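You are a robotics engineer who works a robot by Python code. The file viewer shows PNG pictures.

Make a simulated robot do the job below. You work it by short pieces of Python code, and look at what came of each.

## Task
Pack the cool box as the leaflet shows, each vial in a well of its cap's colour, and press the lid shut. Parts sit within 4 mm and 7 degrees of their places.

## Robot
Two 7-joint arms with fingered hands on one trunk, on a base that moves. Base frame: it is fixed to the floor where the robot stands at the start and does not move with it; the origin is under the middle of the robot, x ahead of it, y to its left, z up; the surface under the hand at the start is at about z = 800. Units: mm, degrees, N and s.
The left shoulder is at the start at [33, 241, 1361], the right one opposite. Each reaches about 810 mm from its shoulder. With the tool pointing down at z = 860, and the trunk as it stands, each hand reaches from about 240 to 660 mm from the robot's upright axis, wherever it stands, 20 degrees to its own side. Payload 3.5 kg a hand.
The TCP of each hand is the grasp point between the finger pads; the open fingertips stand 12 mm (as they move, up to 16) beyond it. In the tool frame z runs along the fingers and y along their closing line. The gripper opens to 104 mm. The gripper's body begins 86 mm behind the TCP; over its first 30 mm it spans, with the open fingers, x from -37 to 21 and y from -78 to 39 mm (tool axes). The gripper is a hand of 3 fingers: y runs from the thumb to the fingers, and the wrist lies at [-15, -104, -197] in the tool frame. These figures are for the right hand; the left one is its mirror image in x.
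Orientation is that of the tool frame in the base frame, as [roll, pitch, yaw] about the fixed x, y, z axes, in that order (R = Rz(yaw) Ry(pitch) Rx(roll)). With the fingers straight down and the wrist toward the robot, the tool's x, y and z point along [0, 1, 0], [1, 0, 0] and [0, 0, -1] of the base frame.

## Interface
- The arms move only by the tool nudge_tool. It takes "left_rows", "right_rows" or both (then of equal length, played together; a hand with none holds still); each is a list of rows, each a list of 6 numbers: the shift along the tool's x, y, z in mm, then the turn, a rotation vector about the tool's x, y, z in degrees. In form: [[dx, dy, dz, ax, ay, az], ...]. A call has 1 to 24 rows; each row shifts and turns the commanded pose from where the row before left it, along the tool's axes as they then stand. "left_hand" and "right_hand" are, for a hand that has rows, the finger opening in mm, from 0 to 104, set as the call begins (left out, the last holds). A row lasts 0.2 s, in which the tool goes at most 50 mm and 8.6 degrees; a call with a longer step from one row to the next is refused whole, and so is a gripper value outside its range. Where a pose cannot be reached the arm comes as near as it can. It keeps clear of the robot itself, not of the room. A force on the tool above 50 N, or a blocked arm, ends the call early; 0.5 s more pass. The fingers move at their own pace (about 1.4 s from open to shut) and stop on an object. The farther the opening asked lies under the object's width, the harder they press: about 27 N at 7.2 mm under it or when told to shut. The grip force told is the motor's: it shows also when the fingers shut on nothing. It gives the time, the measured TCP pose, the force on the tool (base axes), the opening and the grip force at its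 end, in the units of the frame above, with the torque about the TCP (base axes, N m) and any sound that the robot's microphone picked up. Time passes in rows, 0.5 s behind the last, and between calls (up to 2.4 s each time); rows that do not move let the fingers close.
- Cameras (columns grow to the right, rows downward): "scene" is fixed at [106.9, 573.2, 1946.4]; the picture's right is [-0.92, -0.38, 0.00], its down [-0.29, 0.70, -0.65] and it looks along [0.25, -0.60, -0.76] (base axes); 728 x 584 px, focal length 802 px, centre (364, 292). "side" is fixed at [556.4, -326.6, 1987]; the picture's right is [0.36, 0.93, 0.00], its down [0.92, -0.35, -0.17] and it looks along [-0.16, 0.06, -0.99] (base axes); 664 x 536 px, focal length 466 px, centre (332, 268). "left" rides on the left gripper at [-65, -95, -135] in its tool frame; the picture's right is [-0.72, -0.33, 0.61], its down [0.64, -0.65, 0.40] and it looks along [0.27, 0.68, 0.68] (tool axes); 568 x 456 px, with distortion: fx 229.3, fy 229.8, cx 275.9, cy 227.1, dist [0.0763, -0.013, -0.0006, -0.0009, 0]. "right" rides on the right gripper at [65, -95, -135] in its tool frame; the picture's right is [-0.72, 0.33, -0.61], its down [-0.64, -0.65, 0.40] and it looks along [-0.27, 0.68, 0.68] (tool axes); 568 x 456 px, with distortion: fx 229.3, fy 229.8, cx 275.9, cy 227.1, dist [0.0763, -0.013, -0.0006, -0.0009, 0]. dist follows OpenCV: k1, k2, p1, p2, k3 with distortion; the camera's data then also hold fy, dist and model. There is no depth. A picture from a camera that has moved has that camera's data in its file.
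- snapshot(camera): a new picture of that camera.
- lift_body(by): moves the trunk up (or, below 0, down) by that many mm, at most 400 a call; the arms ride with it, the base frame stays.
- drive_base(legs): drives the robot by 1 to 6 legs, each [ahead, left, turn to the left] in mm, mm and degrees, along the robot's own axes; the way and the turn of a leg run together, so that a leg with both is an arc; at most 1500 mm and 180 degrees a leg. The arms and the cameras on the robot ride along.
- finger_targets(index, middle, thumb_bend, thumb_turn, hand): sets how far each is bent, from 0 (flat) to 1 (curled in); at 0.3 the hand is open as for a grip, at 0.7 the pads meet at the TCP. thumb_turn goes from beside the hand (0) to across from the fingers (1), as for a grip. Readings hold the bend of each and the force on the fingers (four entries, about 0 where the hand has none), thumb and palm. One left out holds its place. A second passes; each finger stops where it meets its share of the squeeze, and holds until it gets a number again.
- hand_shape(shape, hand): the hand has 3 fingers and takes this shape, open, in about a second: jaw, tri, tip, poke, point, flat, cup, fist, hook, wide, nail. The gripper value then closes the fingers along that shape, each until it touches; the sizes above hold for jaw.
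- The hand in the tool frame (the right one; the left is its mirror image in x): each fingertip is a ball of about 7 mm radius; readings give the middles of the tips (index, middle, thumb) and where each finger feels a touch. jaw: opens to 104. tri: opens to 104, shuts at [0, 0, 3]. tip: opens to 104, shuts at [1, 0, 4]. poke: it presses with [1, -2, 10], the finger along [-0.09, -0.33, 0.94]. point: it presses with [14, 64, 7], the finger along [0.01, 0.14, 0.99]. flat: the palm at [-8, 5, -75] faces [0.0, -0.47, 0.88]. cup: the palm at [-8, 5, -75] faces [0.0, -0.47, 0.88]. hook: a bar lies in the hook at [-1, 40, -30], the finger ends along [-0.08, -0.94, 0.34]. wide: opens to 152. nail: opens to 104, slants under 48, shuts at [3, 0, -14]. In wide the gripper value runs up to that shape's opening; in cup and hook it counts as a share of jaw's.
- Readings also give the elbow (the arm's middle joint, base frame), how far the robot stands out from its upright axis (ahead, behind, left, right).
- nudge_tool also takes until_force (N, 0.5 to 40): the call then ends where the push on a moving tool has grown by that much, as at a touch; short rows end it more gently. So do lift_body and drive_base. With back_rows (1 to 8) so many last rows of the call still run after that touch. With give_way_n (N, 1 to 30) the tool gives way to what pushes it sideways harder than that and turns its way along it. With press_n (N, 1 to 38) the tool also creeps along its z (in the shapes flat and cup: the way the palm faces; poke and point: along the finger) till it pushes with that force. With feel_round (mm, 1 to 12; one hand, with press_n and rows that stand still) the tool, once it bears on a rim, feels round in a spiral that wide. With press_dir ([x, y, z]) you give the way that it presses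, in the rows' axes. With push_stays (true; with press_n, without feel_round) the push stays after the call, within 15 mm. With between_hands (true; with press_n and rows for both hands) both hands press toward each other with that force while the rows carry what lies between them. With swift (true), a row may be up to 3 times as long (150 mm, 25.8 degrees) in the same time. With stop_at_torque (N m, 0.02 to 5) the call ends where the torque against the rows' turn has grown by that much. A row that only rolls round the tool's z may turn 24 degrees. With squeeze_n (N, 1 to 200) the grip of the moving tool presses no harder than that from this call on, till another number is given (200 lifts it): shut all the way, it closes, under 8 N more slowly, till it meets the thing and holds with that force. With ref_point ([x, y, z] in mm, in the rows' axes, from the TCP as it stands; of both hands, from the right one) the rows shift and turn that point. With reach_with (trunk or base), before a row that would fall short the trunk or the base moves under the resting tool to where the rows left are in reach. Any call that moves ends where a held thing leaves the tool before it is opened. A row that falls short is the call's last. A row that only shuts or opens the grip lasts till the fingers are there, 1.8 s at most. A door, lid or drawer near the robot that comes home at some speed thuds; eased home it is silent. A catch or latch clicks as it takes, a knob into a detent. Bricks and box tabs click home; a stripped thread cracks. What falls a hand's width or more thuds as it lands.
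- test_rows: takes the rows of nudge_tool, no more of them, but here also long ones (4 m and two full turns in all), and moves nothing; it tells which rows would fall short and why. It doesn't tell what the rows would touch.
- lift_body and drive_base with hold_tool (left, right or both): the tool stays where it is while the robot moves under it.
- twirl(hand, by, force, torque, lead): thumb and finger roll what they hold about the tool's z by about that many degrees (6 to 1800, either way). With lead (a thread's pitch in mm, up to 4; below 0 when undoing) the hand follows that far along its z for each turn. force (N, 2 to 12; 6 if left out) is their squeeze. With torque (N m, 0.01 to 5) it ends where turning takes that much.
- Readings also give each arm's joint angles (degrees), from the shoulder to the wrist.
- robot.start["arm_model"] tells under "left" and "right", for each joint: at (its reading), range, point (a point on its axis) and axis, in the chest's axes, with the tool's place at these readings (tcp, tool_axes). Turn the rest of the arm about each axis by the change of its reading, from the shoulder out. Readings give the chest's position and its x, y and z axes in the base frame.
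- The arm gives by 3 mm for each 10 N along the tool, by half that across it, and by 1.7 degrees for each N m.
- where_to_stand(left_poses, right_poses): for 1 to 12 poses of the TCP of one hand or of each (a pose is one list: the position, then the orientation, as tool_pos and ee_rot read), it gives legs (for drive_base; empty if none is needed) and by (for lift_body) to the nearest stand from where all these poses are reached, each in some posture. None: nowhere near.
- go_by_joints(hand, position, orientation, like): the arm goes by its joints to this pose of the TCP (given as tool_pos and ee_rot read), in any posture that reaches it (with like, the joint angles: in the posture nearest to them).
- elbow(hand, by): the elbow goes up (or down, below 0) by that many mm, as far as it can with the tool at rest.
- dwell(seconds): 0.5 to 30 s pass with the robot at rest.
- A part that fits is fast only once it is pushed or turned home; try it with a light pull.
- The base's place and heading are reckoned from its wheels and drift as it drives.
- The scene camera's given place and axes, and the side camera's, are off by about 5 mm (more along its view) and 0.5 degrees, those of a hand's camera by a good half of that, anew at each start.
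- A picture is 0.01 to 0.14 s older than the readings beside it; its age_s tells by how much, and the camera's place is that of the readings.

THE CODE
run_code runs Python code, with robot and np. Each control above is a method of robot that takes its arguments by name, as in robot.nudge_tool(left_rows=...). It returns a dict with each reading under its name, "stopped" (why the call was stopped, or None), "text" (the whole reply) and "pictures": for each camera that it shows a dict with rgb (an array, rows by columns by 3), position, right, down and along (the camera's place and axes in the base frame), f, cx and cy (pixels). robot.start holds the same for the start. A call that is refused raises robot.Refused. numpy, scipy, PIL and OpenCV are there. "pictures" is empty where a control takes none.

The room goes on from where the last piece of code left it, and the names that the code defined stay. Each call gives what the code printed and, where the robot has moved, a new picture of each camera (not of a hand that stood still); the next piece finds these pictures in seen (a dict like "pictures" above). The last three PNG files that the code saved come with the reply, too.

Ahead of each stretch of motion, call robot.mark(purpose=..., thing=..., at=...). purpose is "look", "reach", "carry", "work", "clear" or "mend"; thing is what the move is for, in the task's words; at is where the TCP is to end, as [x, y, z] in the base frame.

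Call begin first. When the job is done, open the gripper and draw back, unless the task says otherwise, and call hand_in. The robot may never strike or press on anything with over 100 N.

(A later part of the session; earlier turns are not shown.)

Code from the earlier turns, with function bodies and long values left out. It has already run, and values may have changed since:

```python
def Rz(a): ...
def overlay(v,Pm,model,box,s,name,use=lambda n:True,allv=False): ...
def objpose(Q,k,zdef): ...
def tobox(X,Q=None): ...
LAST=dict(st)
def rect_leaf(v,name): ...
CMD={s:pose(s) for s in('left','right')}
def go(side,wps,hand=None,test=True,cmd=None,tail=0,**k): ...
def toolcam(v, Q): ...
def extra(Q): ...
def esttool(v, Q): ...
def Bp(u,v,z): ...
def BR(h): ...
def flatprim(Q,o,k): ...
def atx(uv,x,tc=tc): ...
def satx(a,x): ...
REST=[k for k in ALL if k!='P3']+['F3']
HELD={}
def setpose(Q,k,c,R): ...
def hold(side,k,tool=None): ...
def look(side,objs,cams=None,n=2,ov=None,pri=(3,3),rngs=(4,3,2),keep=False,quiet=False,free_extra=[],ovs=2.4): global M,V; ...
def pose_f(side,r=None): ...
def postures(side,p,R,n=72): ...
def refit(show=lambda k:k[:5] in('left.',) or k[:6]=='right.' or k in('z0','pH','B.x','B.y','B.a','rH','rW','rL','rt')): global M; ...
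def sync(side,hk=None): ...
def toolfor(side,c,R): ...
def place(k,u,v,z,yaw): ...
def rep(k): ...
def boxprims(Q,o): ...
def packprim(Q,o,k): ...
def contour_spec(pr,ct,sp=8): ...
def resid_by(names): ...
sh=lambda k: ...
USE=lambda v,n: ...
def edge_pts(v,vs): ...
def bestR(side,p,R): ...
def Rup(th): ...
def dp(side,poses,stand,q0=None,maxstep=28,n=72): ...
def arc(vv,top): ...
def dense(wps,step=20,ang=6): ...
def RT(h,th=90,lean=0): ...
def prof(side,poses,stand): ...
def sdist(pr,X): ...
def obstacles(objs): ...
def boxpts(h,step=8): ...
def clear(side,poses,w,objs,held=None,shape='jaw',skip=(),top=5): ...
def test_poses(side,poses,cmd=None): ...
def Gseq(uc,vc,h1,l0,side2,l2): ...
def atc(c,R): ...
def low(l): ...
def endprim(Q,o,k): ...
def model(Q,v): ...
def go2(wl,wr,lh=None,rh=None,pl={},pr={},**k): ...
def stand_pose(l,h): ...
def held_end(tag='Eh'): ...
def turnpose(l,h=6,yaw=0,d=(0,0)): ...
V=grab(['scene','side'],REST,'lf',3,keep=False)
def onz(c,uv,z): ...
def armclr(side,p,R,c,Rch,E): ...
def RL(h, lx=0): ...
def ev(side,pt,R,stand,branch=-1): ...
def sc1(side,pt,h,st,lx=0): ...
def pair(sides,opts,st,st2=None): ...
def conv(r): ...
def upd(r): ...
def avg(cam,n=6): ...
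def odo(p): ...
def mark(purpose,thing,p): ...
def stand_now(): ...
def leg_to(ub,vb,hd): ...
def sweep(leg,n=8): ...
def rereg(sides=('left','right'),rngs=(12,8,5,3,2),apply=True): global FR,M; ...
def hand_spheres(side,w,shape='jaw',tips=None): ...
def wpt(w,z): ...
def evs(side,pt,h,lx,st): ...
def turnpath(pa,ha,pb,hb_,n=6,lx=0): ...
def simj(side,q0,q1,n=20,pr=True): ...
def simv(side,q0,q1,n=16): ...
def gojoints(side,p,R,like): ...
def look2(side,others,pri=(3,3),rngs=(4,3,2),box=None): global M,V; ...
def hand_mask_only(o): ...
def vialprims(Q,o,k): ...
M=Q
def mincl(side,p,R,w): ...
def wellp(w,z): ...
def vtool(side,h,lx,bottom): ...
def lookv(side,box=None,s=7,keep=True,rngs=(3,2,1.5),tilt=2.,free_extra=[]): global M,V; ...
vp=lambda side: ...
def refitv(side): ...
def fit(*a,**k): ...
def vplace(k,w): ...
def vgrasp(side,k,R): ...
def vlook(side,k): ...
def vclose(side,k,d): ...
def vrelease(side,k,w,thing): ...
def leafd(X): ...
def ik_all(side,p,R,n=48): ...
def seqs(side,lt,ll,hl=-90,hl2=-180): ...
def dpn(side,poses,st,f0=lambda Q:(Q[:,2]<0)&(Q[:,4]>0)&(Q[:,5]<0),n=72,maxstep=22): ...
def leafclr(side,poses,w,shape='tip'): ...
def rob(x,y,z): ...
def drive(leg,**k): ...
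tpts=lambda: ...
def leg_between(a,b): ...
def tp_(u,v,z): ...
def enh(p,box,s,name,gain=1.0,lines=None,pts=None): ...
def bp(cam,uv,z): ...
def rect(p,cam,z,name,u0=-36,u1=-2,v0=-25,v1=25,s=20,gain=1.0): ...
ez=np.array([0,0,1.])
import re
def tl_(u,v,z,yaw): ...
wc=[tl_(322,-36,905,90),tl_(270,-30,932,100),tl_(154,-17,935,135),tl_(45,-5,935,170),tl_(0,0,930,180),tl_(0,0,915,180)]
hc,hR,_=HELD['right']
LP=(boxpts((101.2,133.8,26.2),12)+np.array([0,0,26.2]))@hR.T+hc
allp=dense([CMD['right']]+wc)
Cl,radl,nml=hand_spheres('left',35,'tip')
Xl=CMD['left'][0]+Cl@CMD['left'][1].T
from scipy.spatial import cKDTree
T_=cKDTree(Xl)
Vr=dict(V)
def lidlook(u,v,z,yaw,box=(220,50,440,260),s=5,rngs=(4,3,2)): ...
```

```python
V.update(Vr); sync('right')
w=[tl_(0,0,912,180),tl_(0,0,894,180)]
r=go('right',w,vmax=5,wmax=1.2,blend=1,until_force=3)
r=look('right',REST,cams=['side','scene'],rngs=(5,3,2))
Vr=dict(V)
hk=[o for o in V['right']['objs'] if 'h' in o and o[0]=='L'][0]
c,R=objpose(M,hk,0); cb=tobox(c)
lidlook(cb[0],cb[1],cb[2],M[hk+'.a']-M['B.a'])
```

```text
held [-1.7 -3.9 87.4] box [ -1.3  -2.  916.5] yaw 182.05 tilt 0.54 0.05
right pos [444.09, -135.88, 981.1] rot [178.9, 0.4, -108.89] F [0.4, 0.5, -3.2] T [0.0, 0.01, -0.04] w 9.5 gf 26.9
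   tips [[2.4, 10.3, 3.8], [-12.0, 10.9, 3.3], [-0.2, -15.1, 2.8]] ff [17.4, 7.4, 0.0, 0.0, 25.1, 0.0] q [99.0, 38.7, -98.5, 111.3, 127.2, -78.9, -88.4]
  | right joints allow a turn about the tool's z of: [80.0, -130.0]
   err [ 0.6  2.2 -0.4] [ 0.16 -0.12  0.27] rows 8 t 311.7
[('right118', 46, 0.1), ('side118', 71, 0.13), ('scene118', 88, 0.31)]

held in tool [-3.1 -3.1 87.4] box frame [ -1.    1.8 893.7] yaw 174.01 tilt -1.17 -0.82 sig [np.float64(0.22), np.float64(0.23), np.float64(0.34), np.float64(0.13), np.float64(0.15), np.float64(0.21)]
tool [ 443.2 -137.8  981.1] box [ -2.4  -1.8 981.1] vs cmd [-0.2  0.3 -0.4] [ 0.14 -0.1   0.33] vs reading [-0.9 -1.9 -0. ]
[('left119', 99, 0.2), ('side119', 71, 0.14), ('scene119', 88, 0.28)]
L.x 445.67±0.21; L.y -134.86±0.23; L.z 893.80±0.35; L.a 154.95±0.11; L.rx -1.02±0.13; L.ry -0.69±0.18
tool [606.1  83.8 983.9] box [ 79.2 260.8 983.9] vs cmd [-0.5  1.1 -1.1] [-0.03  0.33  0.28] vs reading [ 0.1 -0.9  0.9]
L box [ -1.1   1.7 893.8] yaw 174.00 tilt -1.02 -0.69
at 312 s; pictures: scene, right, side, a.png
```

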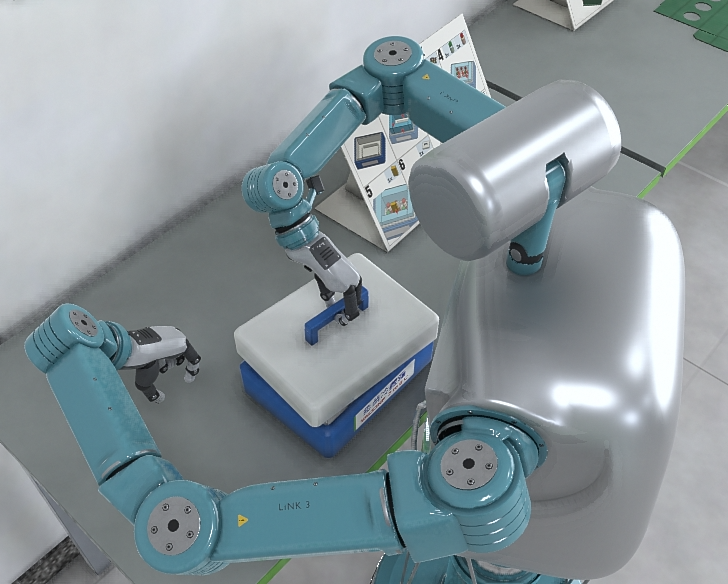

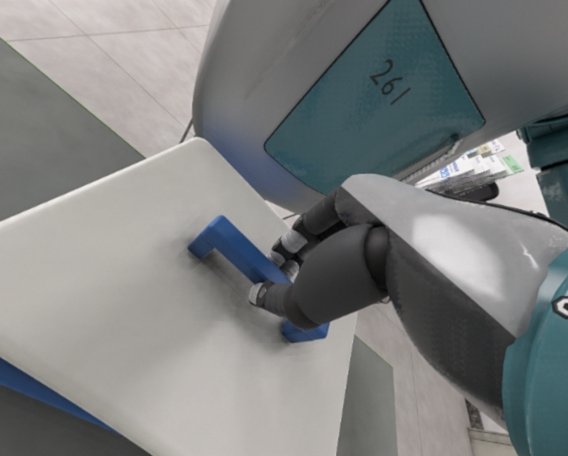

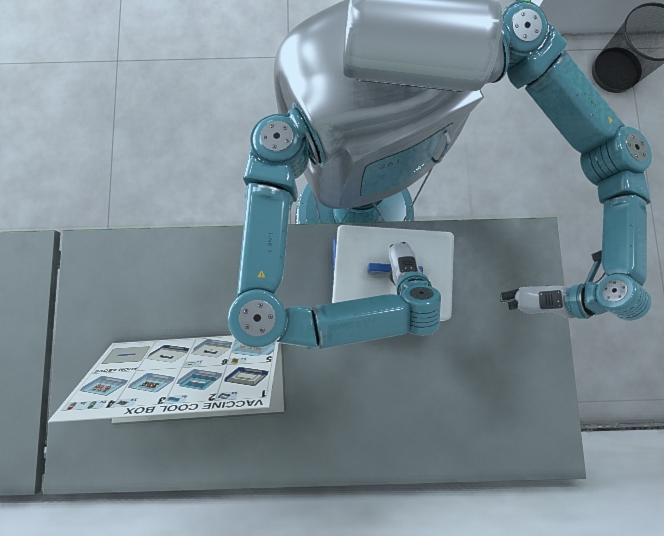

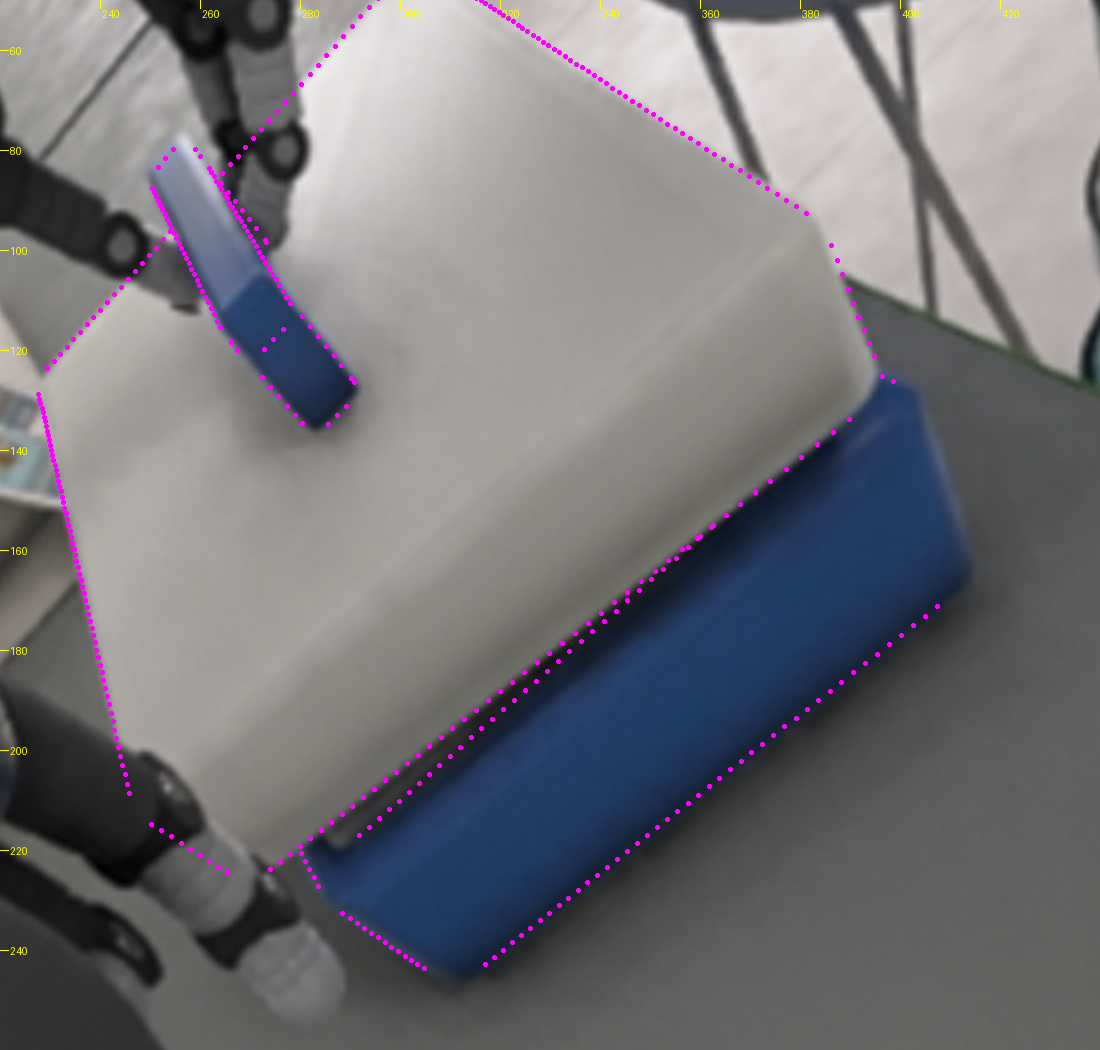

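```python
def rtxt():
    t=LAST['text']; i=t.find('right_tool_pos'); j=t.find('right_joint angles'); print(t[i:j])
    for l in t.split('\n'):
        if re.search('sound|click|stopped|heard|thud',l): print('>>',l)
rtxt()
r=upd(robot.dwell(seconds=1.0)); rtxt()
def lidfit(rngs=(5,3,2),ov=None,ovs=5):
    global Vr
    look('right',REST,cams=['side','scene'],rngs=rngs,ov=ov,ovs=ovs)
    Vr=dict(V)
    hk=[o for o in V['right']['objs'] if 'h' in o and o[0]=='L'][0]
    c,R=objpose(M,hk,0); return tobox(c),M[hk+'.a']-M['B.a']
V.update(Vr); sync('right')
lidfit(ov=(170,190,370,370))
```

```text
right_tool_pos: [442.9, -134.3, 981.1]
right_ee_rot: [178.9, 0.4, -108.7]
right_wrist_force: [0.4, 0.5, -3.2]
right_ft_torque: [0.0, 0.01, -0.04]
right_grip_width: 9.5
right_finger_force: 26.9
right_shape: jaw
right_bend: [0.67, 0.67, 0.64, 1.0]
right_finger forces: [17.4, 7.4, 0.0, 0.0, 25.1, 0.0]
right_fingertips: [[2.4, 10.3, 3.8], [-12.0, 10.9, 3.3], [-0.2, -15.1, 2.8]]
right_touch: [[3.8, 7.9, 3.2], [-11.4, 5.8, 3.8], [0.4, -11.1, 3.1]]

right_tool_pos: [443.0, -134.2, 981.0]
right_ee_rot: [178.9, 0.4, -108.7]
right_wrist_force: [0.6, -0.3, -4.2]
right_mean force: [-0.09, -0.03, -3.08]
right_ft_torque: [0.01, -0.03, 0.0]
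right_grip_width: 9.2
right_finger_force: 27.4
right_shape: jaw
right_bend: [0.67, 0.67, 0.64, 1.0]
right_finger forces: [16.6, 10.0, 0.1, 0.0, 26.5, 0.0]
right_fingertips: [[5.5, 11.4, 3.9], [-12.0, 10.9, 3.3], [-0.3, -15.7, 3.0]]
right_touch: [[6.0, 7.0, 4.2], [-12.5, 7.1, 3.4], [0.4, -11.0, 3.0]]

held [-3.1 -3.1 87.4] box [ -1.    1.8 893.7] yaw 174.01 tilt -1.17 -0.82
[('right120', 50, 0.07), ('side120', 75, 0.13), ('scene120', 86, 0.3)]

held in tool [-0.5 -2.9 87.3] box frame [-1.100e+00 -5.000e-01  8.933e+02] yaw 180.18 tilt 0.14 -0.91 sig [np.float64(0.22), np.float64(0.23), np.float64(0.34), np.float64(0.11), np.float64(0.16), np.float64(0.21)]
tool [ 443.5 -137.5  980.6] box [ -2.3  -1.5 980.6] vs cmd [ 0.3  0.2 -0.5] [-0.02 -0.02  0.02] vs reading [-0.7 -1.8 -0.4]
at 313 s; pictures: scene, side, a.png
```

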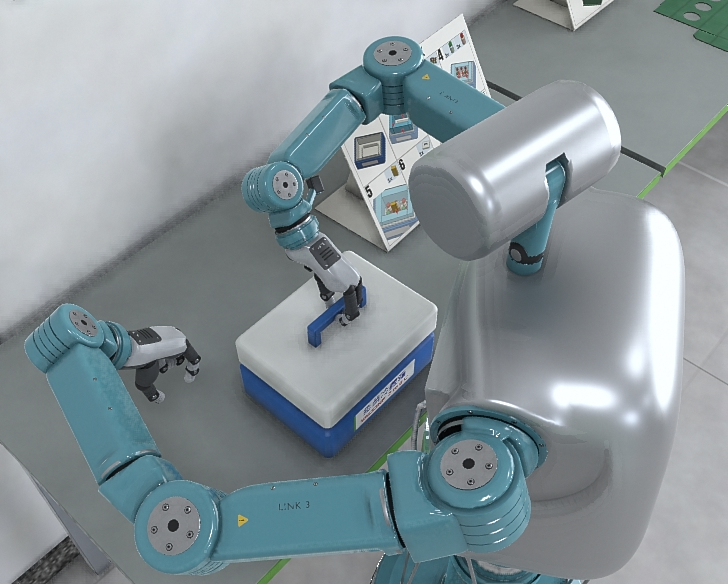

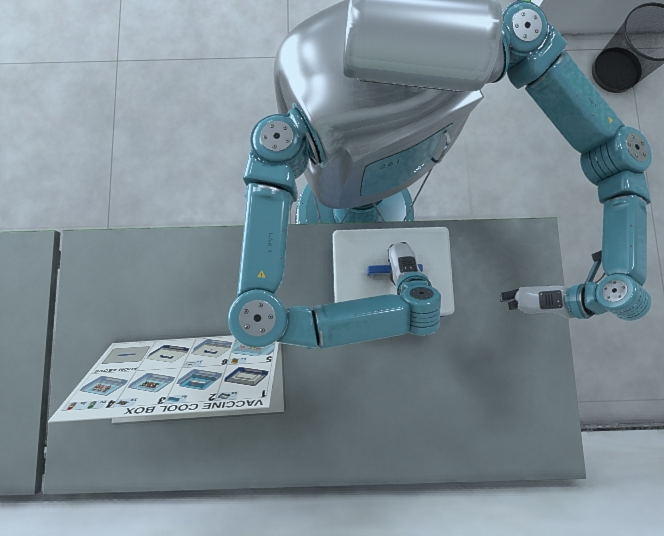

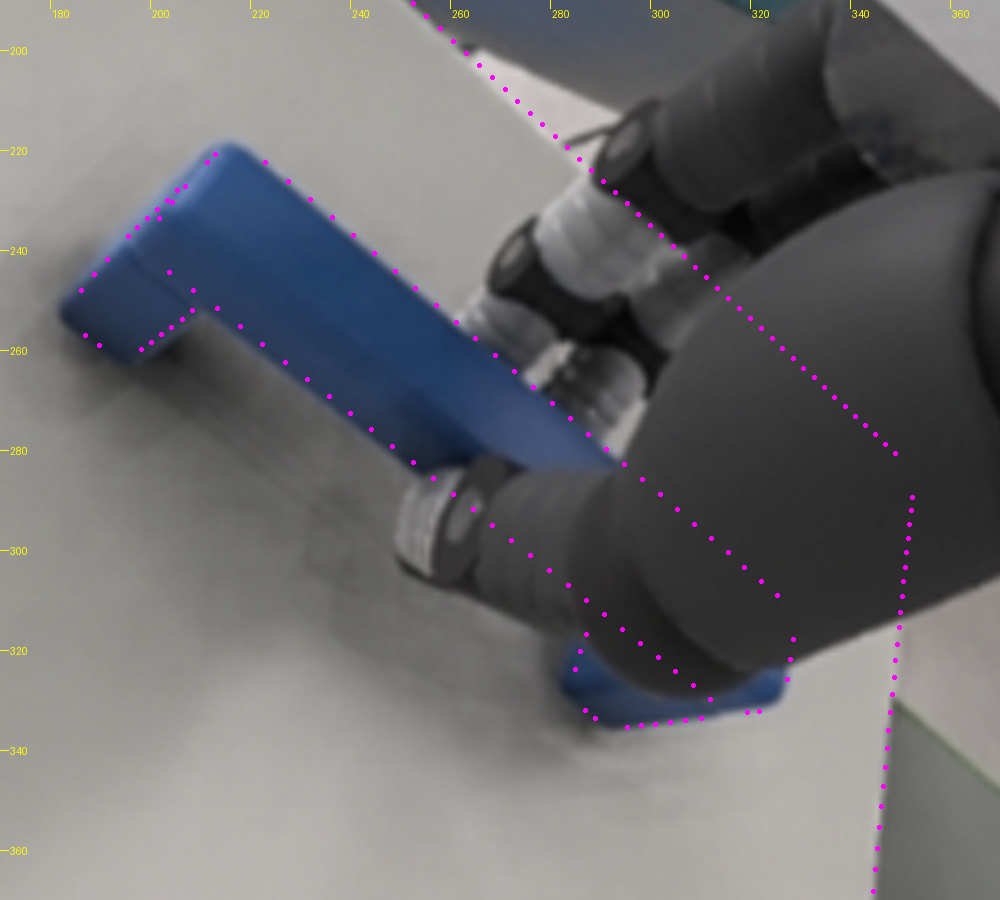

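```python
import io,contextlib
def qfit():
    with contextlib.redirect_stdout(io.StringIO()):
        cb,ya=lidfit(rngs=(7,5,3,2)); V.update(Vr)
        hk=[o for o in V['right']['objs'] if 'h' in o and o[0]=='L'][0]
        sync('right')
    ck=re.search(r'clock: ([\d\.]+)',LAST['text']).group(1)
    print(ck,cb.round(1),'yaw %.2f tilt %.2f %.2f'%(ya,M[hk+'.rx'],M[hk+'.ry']),re.search(r'right_fingertips: (.*)',LAST['text']).group(1),re.search(r'right_finger forces: (.*)',LAST['text']).group(1))
    return cb,ya
V.update(Vr); sync('right')
for i in range(4):
    upd(robot.dwell(seconds=0.5)); qfit()
```

```text
held [-0.5 -2.9 87.3] box [-1.100e+00 -5.000e-01  8.933e+02] yaw 180.18 tilt 0.14 -0.91
313.2 [-1.100e+00 -5.000e-01  8.933e+02] yaw 180.16 tilt 0.11 -0.92 [[5.5, 11.4, 3.9], [-12.0, 10.9, 3.3], [-0.3, -15.7, 3.0]] [16.8, 9.8, 0.0, 0.0, 26.6, 0.0]
313.7 [-1.100e+00 -6.000e-01  8.933e+02] yaw 180.16 tilt 0.13 -0.93 [[5.5, 11.4, 3.9], [-12.0, 10.9, 3.3], [-0.3, -15.7, 3.0]] [16.8, 9.8, 0.0, 0.0, 26.7, 0.0]
314.2 [-1.100e+00 -6.000e-01  8.933e+02] yaw 180.16 tilt 0.13 -0.91 [[5.5, 11.4, 3.9], [-12.0, 10.9, 3.3], [-0.3, -15.7, 3.0]] [16.8, 9.8, 0.0, 0.0, 26.6, 0.0]
314.7 [-1.100e+00 -6.000e-01  8.933e+02] yaw 180.16 tilt 0.11 -0.92 [[5.5, 11.4, 3.9], [-12.0, 10.9, 3.3], [-0.3, -15.7, 3.0]] [16.7, 9.9, 0.0, 0.0, 26.6, 0.0]
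at 315 s; pictures: scene, side
```

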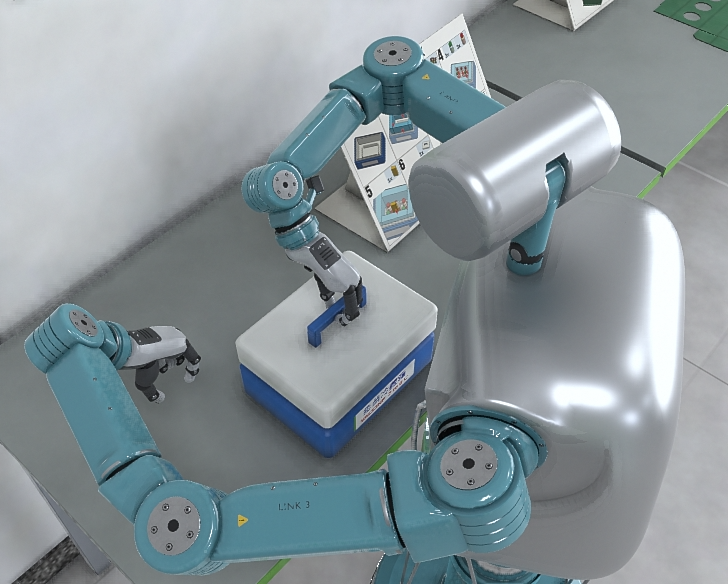

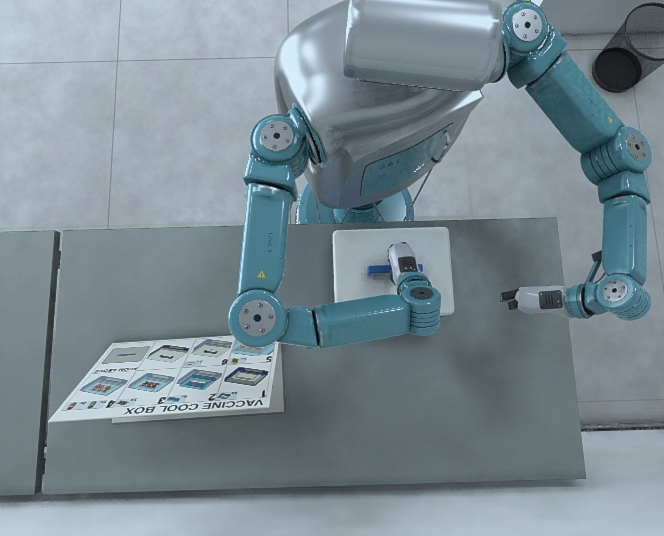

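```python
w=[tl_(0,0,892.5,180),tl_(0,0,879,180)]
print([tobox(p).round(1) for p,R in w], tobox(CMD['right'][0]).round(1))
mark('carry','lid',tl_(0,0,881.7,180)[0])
r=go('right',w,vmax=2,wmax=0.4,blend=0.5,until_force=5)
rtxt()
cb,ya=qfit()
lidlook(cb[0],cb[1],cb[2],ya)
```

```text
[array([ -2.6,  -1.1, 979.9]), array([ -2.6,  -1.1, 966.4])] [ -2.3  -1.5 980.7]
right pos [443.39, -136.07, 969.4] rot [-180.0, 0.7, -108.79] F [-0.2, -0.1, -1.2] T [0.0, 0.01, 0.0] w 9.2 gf 26.5
   tips [[5.5, 11.4, 3.9], [-12.0, 10.9, 3.3], [-0.3, -15.7, 3.0]] ff [17.3, 9.9, 0.1, 0.0, 26.2, 0.0] q [97.8, 38.5, -99.1, 111.6, 124.8, -77.6, -88.4]
  | right joints allow a turn about the tool's z of: [90.0, -130.0]
   err [0.1 1.  3. ] [ 0.17 -0.24  0.17] rows 11 t 317.1
right_tool_pos: [442.2, -134.5, 969.4]
right_ee_rot: [180.0, 0.7, -108.6]
right_wrist_force: [-0.2, -0.1, -1.2]
right_ft_torque: [0.0, 0.01, 0.0]
right_grip_width: 9.2
right_finger_force: 26.5
right_shape: jaw
right_bend: [0.67, 0.67, 0.64, 1.0]
right_finger forces: [17.3, 9.9, 0.1, 0.0, 26.2, 0.0]
right_fingertips: [[5.5, 11.4, 3.9], [-12.0, 10.9, 3.3], [-0.3, -15.7, 3.0]]
right_touch: [[5.6, 7.0, 4.3], [-11.2, 6.9, 3.7], [0.3, -11.1, 3.3]]

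317.1 [ 3.000e-01 -0.000e+00  8.812e+02] yaw 180.02 tilt 0.05 -0.11 [[5.5, 11.4, 3.9], [-12.0, 10.9, 3.3], [-0.3, -15.7, 3.0]] [17.3, 9.9, 0.1, 0.0, 26.2, 0.0]
[('left126', 104, 0.13), ('side126', 73, 0.14), ('scene126', 86, 0.19)]
L.x 446.39±0.22; L.y -137.09±0.24; L.z 880.98±0.35; L.a 160.86±0.11; L.rx 0.38±0.14; L.ry 0.04±0.18
tool [606.1  84.1 984. ] box [ 79.1 261.1 984. ] vs cmd [-0.5  1.4 -1. ] [-0.05  0.35  0.31] vs reading [ 0.2 -0.6  0.9]
L box [ 3.00e-01 -1.00e-01  8.81e+02] yaw 179.91 tilt 0.38 0.04
at 317 s; pictures: scene, right, side, a.png
```

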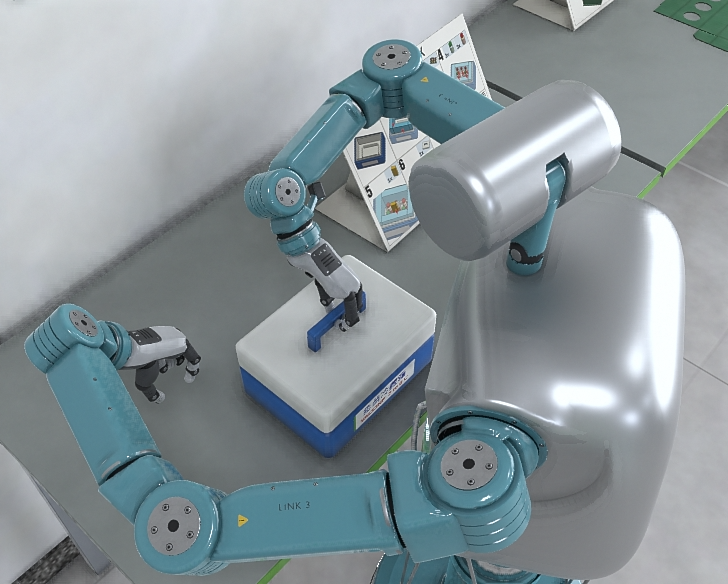

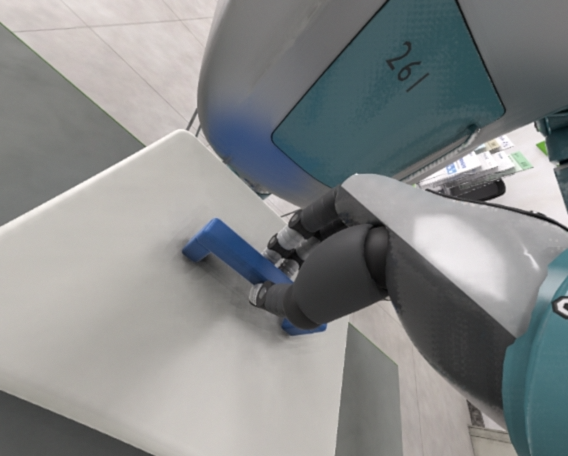

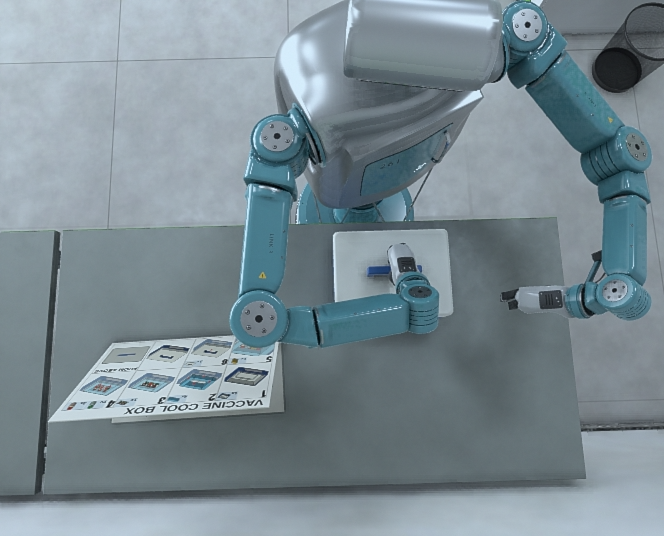

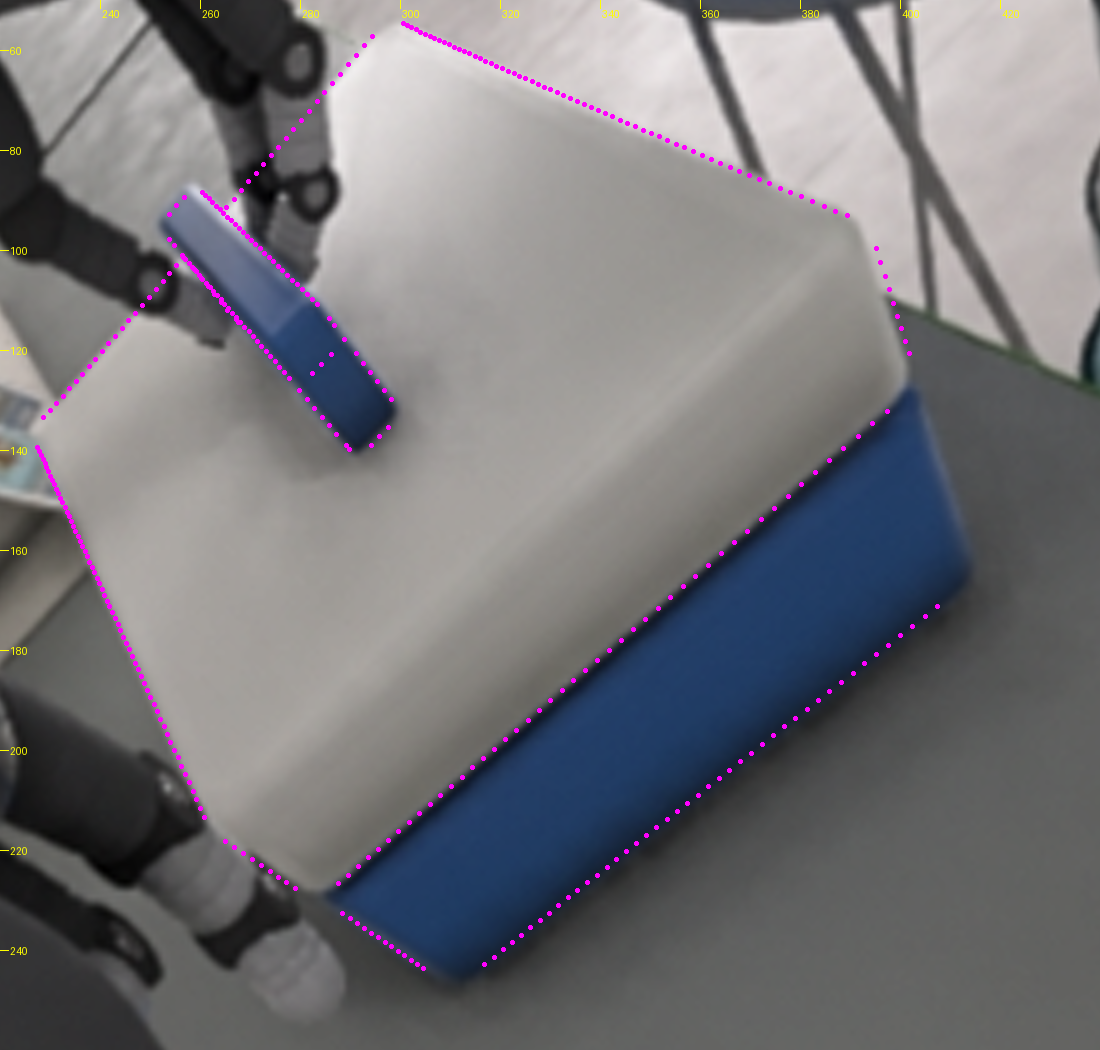

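```python
mark('work','lid',CMD['right'][0]-2*ez)
r=upd(robot.nudge_tool(right_rows=[[0,0,0,0,0,0]]*6,press_n=24))
print(r['text'][r['text'].find('right_tool_pos'):])
cb,ya=qfit()
lidlook(cb[0],cb[1],cb[2],ya)
```

```text
right_tool_pos: [443.4, -133.4, 967.2]
right_ee_rot: [-179.7, 1.0, -109.0]
right_wrist_force: [-1.1, -1.2, 19.0]
right_mean force: [-0.49, -0.69, 15.9]
right_ft_torque: [-0.04, -0.04, -0.08]
right_grip_width: 9.7
right_finger_force: 26.6
right_shape: jaw
right_bend: [0.68, 0.68, 0.64, 1.0]
right_finger forces: [20.0, 11.0, 0.1, 0.0, 30.6, 0.0]
right_fingertips: [[6.6, 9.9, 3.8], [-12.0, 10.9, 3.0], [-0.3, -15.7, 3.0]]
right_touch: [[6.4, 7.1, 4.6], [-12.0, 6.7, 3.4], [-0.5, -11.2, 3.5]]
right_joint angles: [97.4, 38.6, -98.9, 111.6, 124.3, -77.3, -88.3]
right_elbow: [469.7, -422.2, 1207.4]
right joints allow a turn about the tool's z of: [90.0, -130.0]
trunk travel left (down, up): [-305.0, 449.0]
robot x, y, heading: [107.7, -51.8, 6.9]
stands out: [628.0, 240.0, 407.0, 470.0]
chest position: [150.5, -51.8, 1211.1]
chest axes: [[0.9854, 0.1184, -0.1223], [-0.1193, 0.9929, -0.0002], [0.1214, 0.0148, 0.9925]]
318.6 [4.000e-01 1.000e-01 8.808e+02] yaw 180.00 tilt 0.25 -0.09 [[6.6, 9.9, 3.8], [-12.0, 10.9, 3.0], [-0.3, -15.7, 3.0]] [20.0, 11.0, 0.1, 0.0, 30.6, 0.0]
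[('left128', 101, 0.13), ('side128', 75, 0.14), ('scene128', 86, 0.24)]
L.x 446.50±0.22; L.y -137.05±0.23; L.z 880.59±0.35; L.a 160.84±0.11; L.rx 0.43±0.14; L.ry 0.01±0.18
tool [605.8  83.9 983.1] box [ 78.8 260.8 983.1] vs cmd [-0.8  1.2 -1.9] [-0.11  0.46  0.28] vs reading [ 0.6 -0.9  0. ]
L box [ 4.000e-01 -1.000e-01  8.806e+02] yaw 179.89 tilt 0.43 0.01
at 319 s; pictures: scene, side, a.png
```

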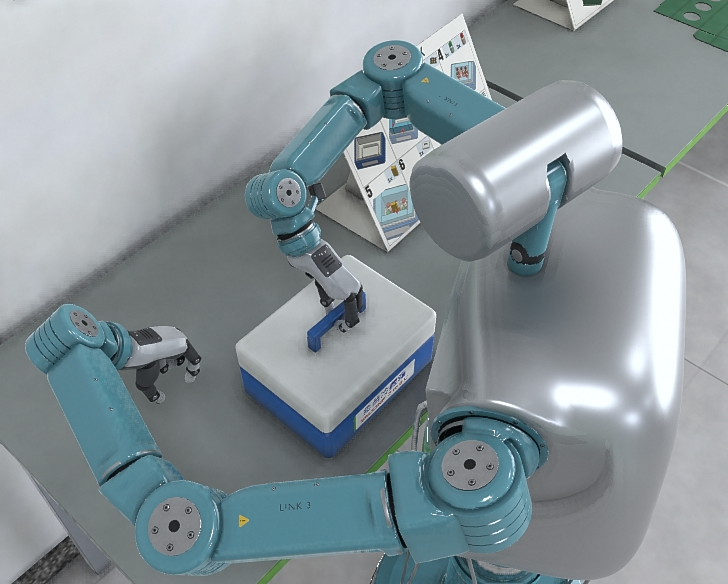

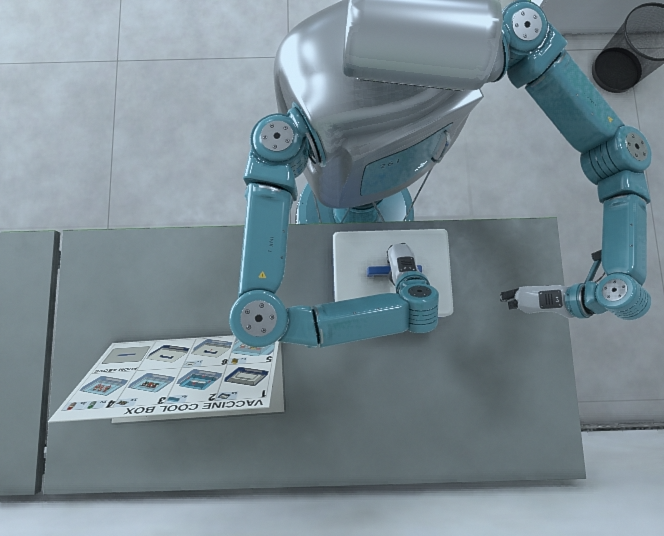

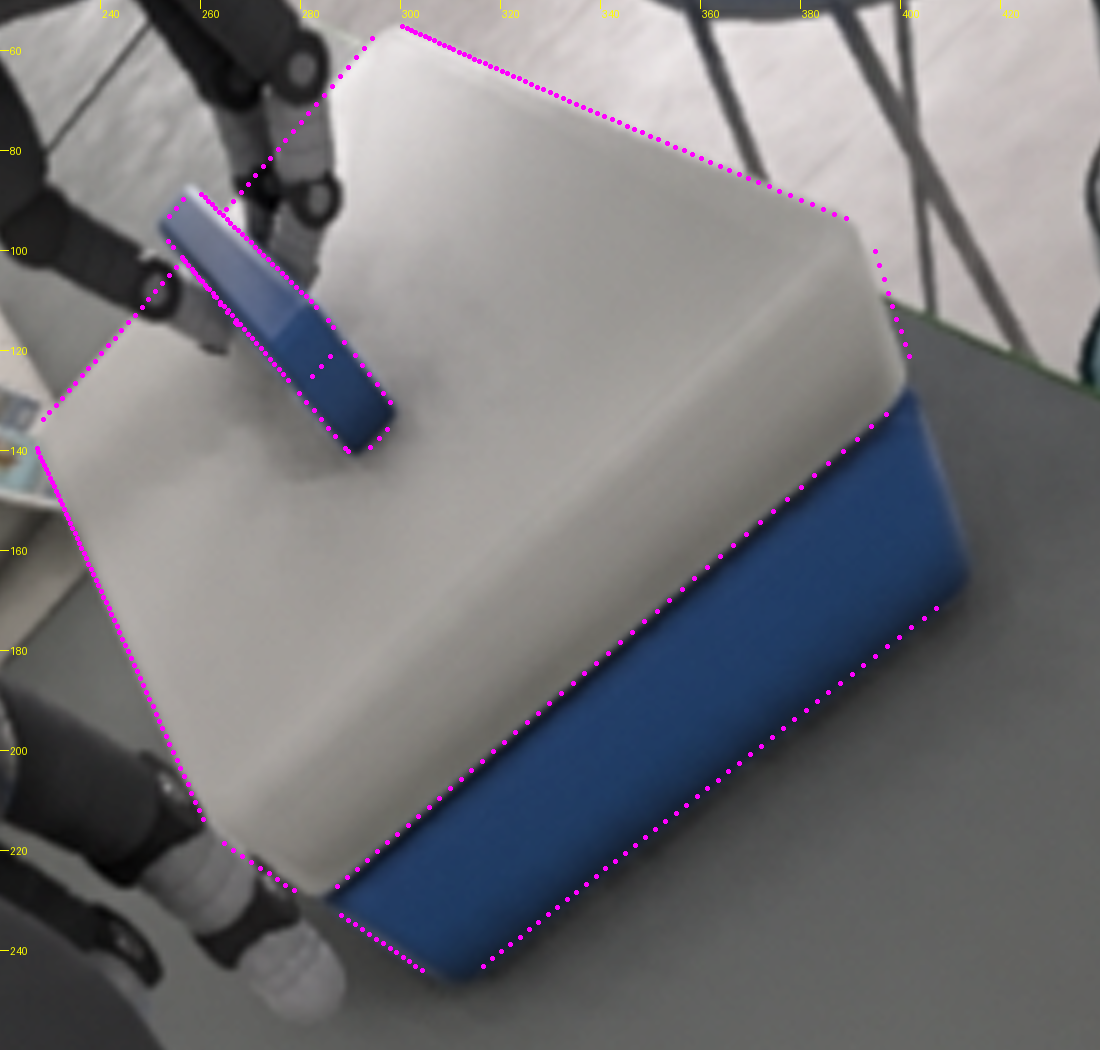

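```python
print(HELD['right'][0])
print(LAST['text'][:300])
pl=avg('left',12); ps=avg('scene',12)
enh(pl,(370,105,425,160),18,'a.png',1.0)
enh(ps,(225,335,275,400),16,'b.png',1.0)
enh(ps,(300,385,370,445),14,'c.png',1.0)
```

```text
[ 1.230397   -2.59781839 85.93838215]
clock: 318.6
left_tool_pos: [603.2, 86.9, 983.1]
left_ee_rot: [179.9, 0.5, -18.7]
left_wrist_force: [-0.5, 0.5, 0.6]
left_mean force: [-0.25, -0.22, 0.18]
left_ft_torque: [0.0, 0.0, -0.02]
left_grip_width: 35.1
left_finger_force: 0.0
left_shape: fingers
left_bend: [0.56, 1.0, 0.56, 1.0]
left_finger
at 319 s; pictures: a.png, b.png, c.png
```

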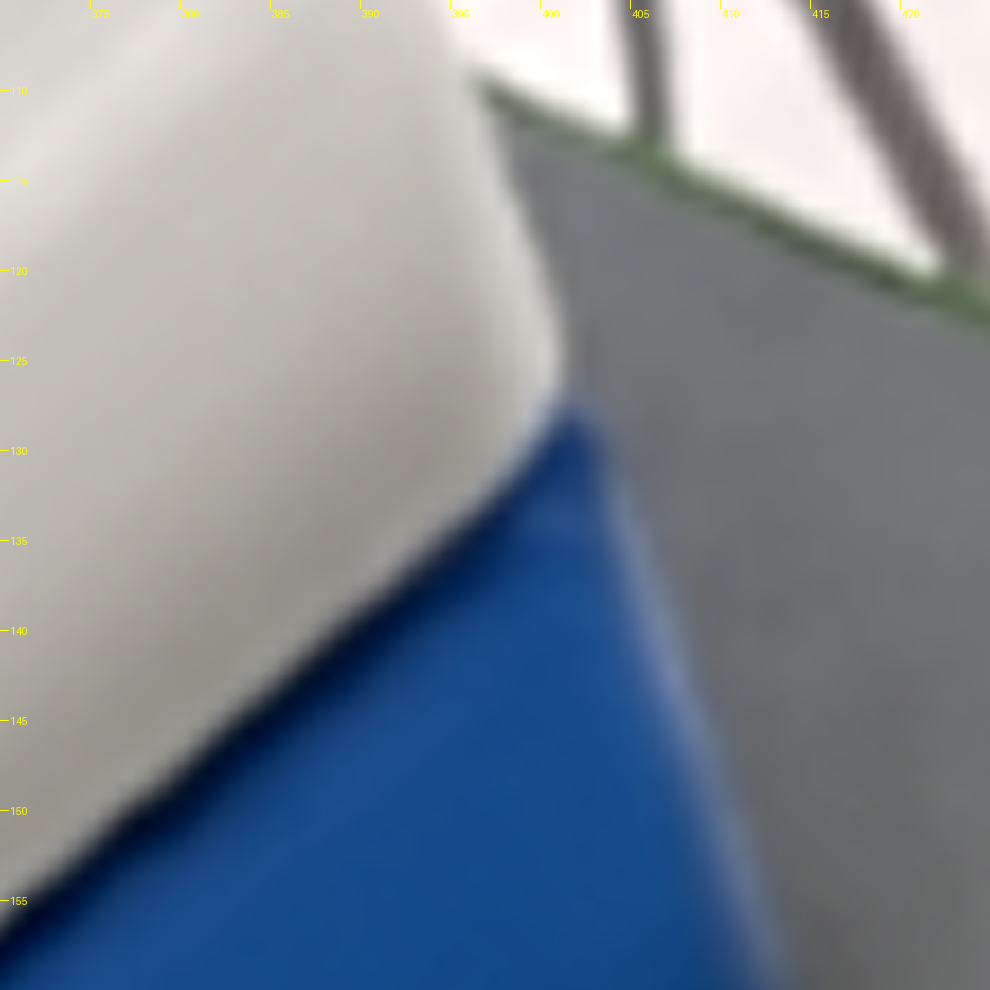

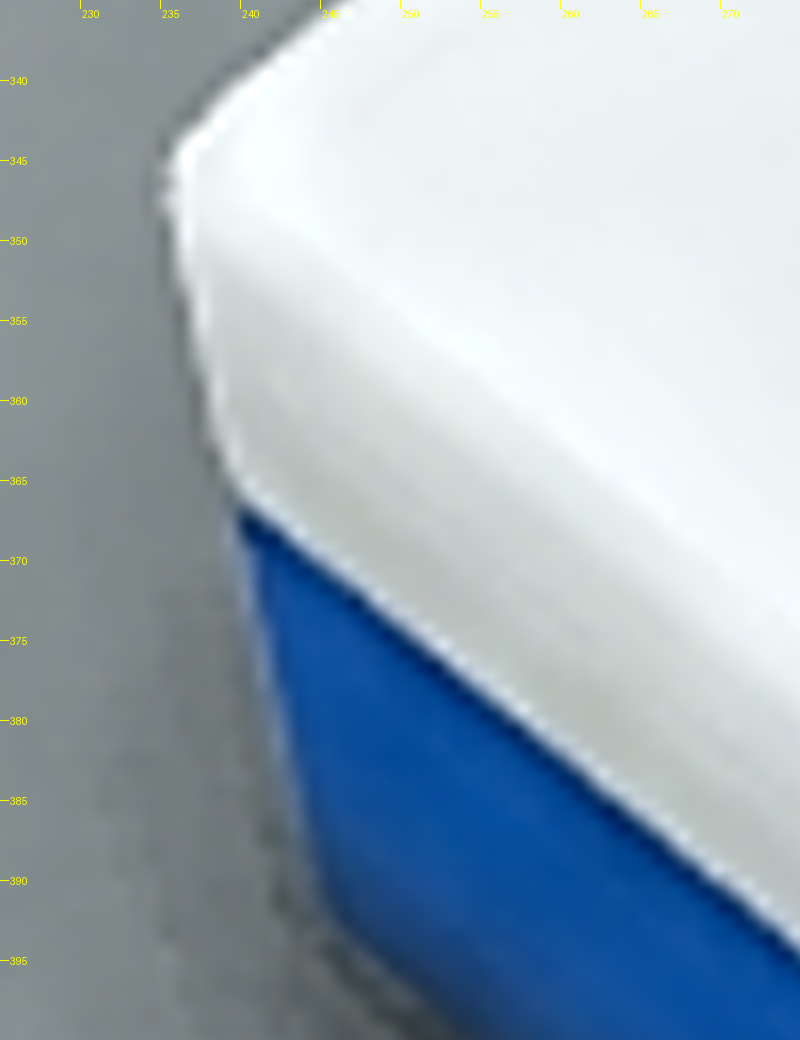

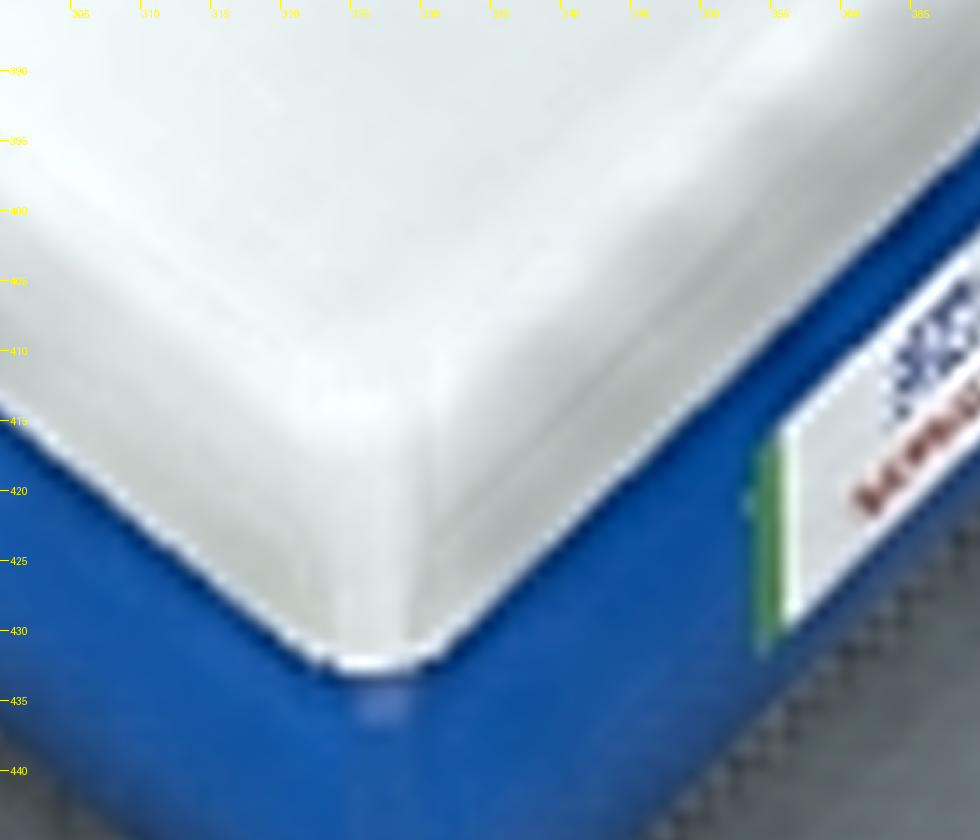

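```python
r=upd(robot.dwell(seconds=0.5)); rtxt()
```

```text
right_tool_pos: [443.4, -133.3, 967.2]
right_ee_rot: [-179.7, 0.9, -109.0]
right_wrist_force: [-0.7, -0.4, 20.2]
right_mean force: [-0.54, -0.75, 19.23]
right_ft_torque: [-0.06, -0.07, -0.05]
right_grip_width: 9.7
right_finger_force: 27.2
right_shape: jaw
right_bend: [0.68, 0.68, 0.64, 1.0]
right_finger forces: [19.9, 10.9, 0.0, 0.0, 30.6, 0.0]
right_fingertips: [[6.6, 9.9, 3.8], [-12.0, 10.9, 3.0], [-0.3, -15.7, 3.0]]
right_touch: [[6.6, 7.1, 3.9], [-11.1, 6.2, 2.6], [0.5, -10.7, 2.8]]
at 319 s; pictures: scene, side
```

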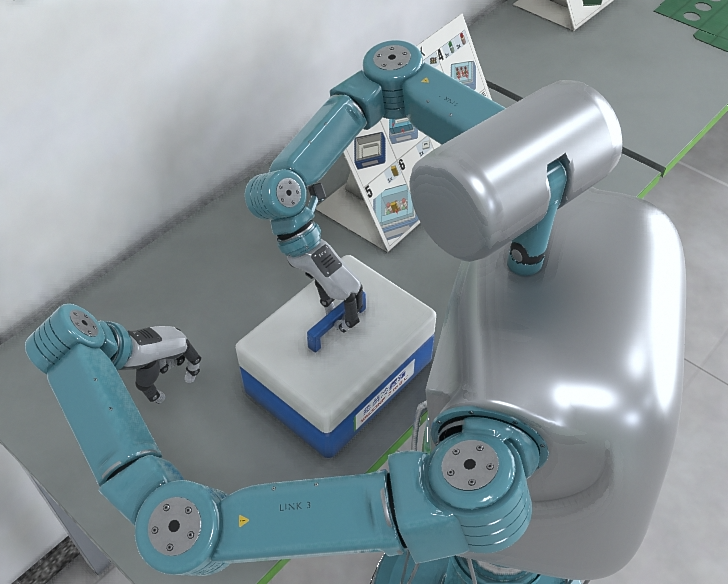

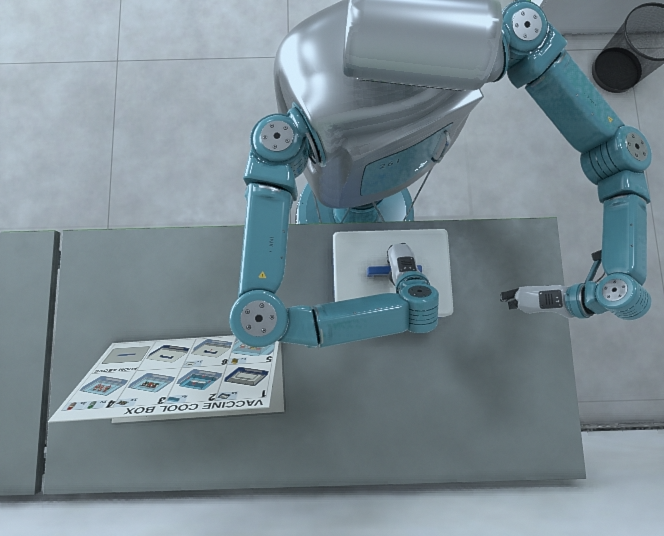

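```python
mark('work','lid',CMD['right'][0]+3*ez)
r=upd(robot.nudge_tool(right_rows=[[0,0,-2,0,0,0]]*3+[[0,0,-1,0,0,0]]*6+[[0,0,0,0,0,0]]*2,until_force=26))
print(r['stopped']); rtxt()
cb,ya=qfit(); print(HELD['right'][0])
```

```text
None
right_tool_pos: [443.1, -134.8, 970.3]
right_ee_rot: [-179.9, 0.8, -108.9]
right_wrist_force: [-0.5, 0.4, -3.6]
right_mean force: [-0.27, 0.51, -3.22]
right_ft_torque: [0.03, 0.0, -0.02]
right_grip_width: 9.3
right_finger_force: 27.3
right_shape: jaw
right_bend: [0.67, 0.67, 0.64, 1.0]
right_finger forces: [17.3, 9.4, 0.0, 0.1, 26.5, 0.0]
right_fingertips: [[8.5, 10.5, 4.1], [-11.8, 10.9, 3.4], [-0.3, -15.7, 3.0]]
right_touch: [[8.4, 6.4, 3.5], [-10.7, 7.7, 4.2], [0.2, -10.7, 2.9]]

321.4 [ 2.000e-01 -1.000e-01  8.815e+02] yaw 180.18 tilt -0.03 -0.27 [[8.5, 10.5, 4.1], [-11.8, 10.9, 3.4], [-0.3, -15.7, 3.0]] [17.3, 9.4, 0.0, 0.1, 26.5, 0.0]
[ 0.65931966 -2.4174268  87.4356389 ]
at 321 s; pictures: scene, side
```

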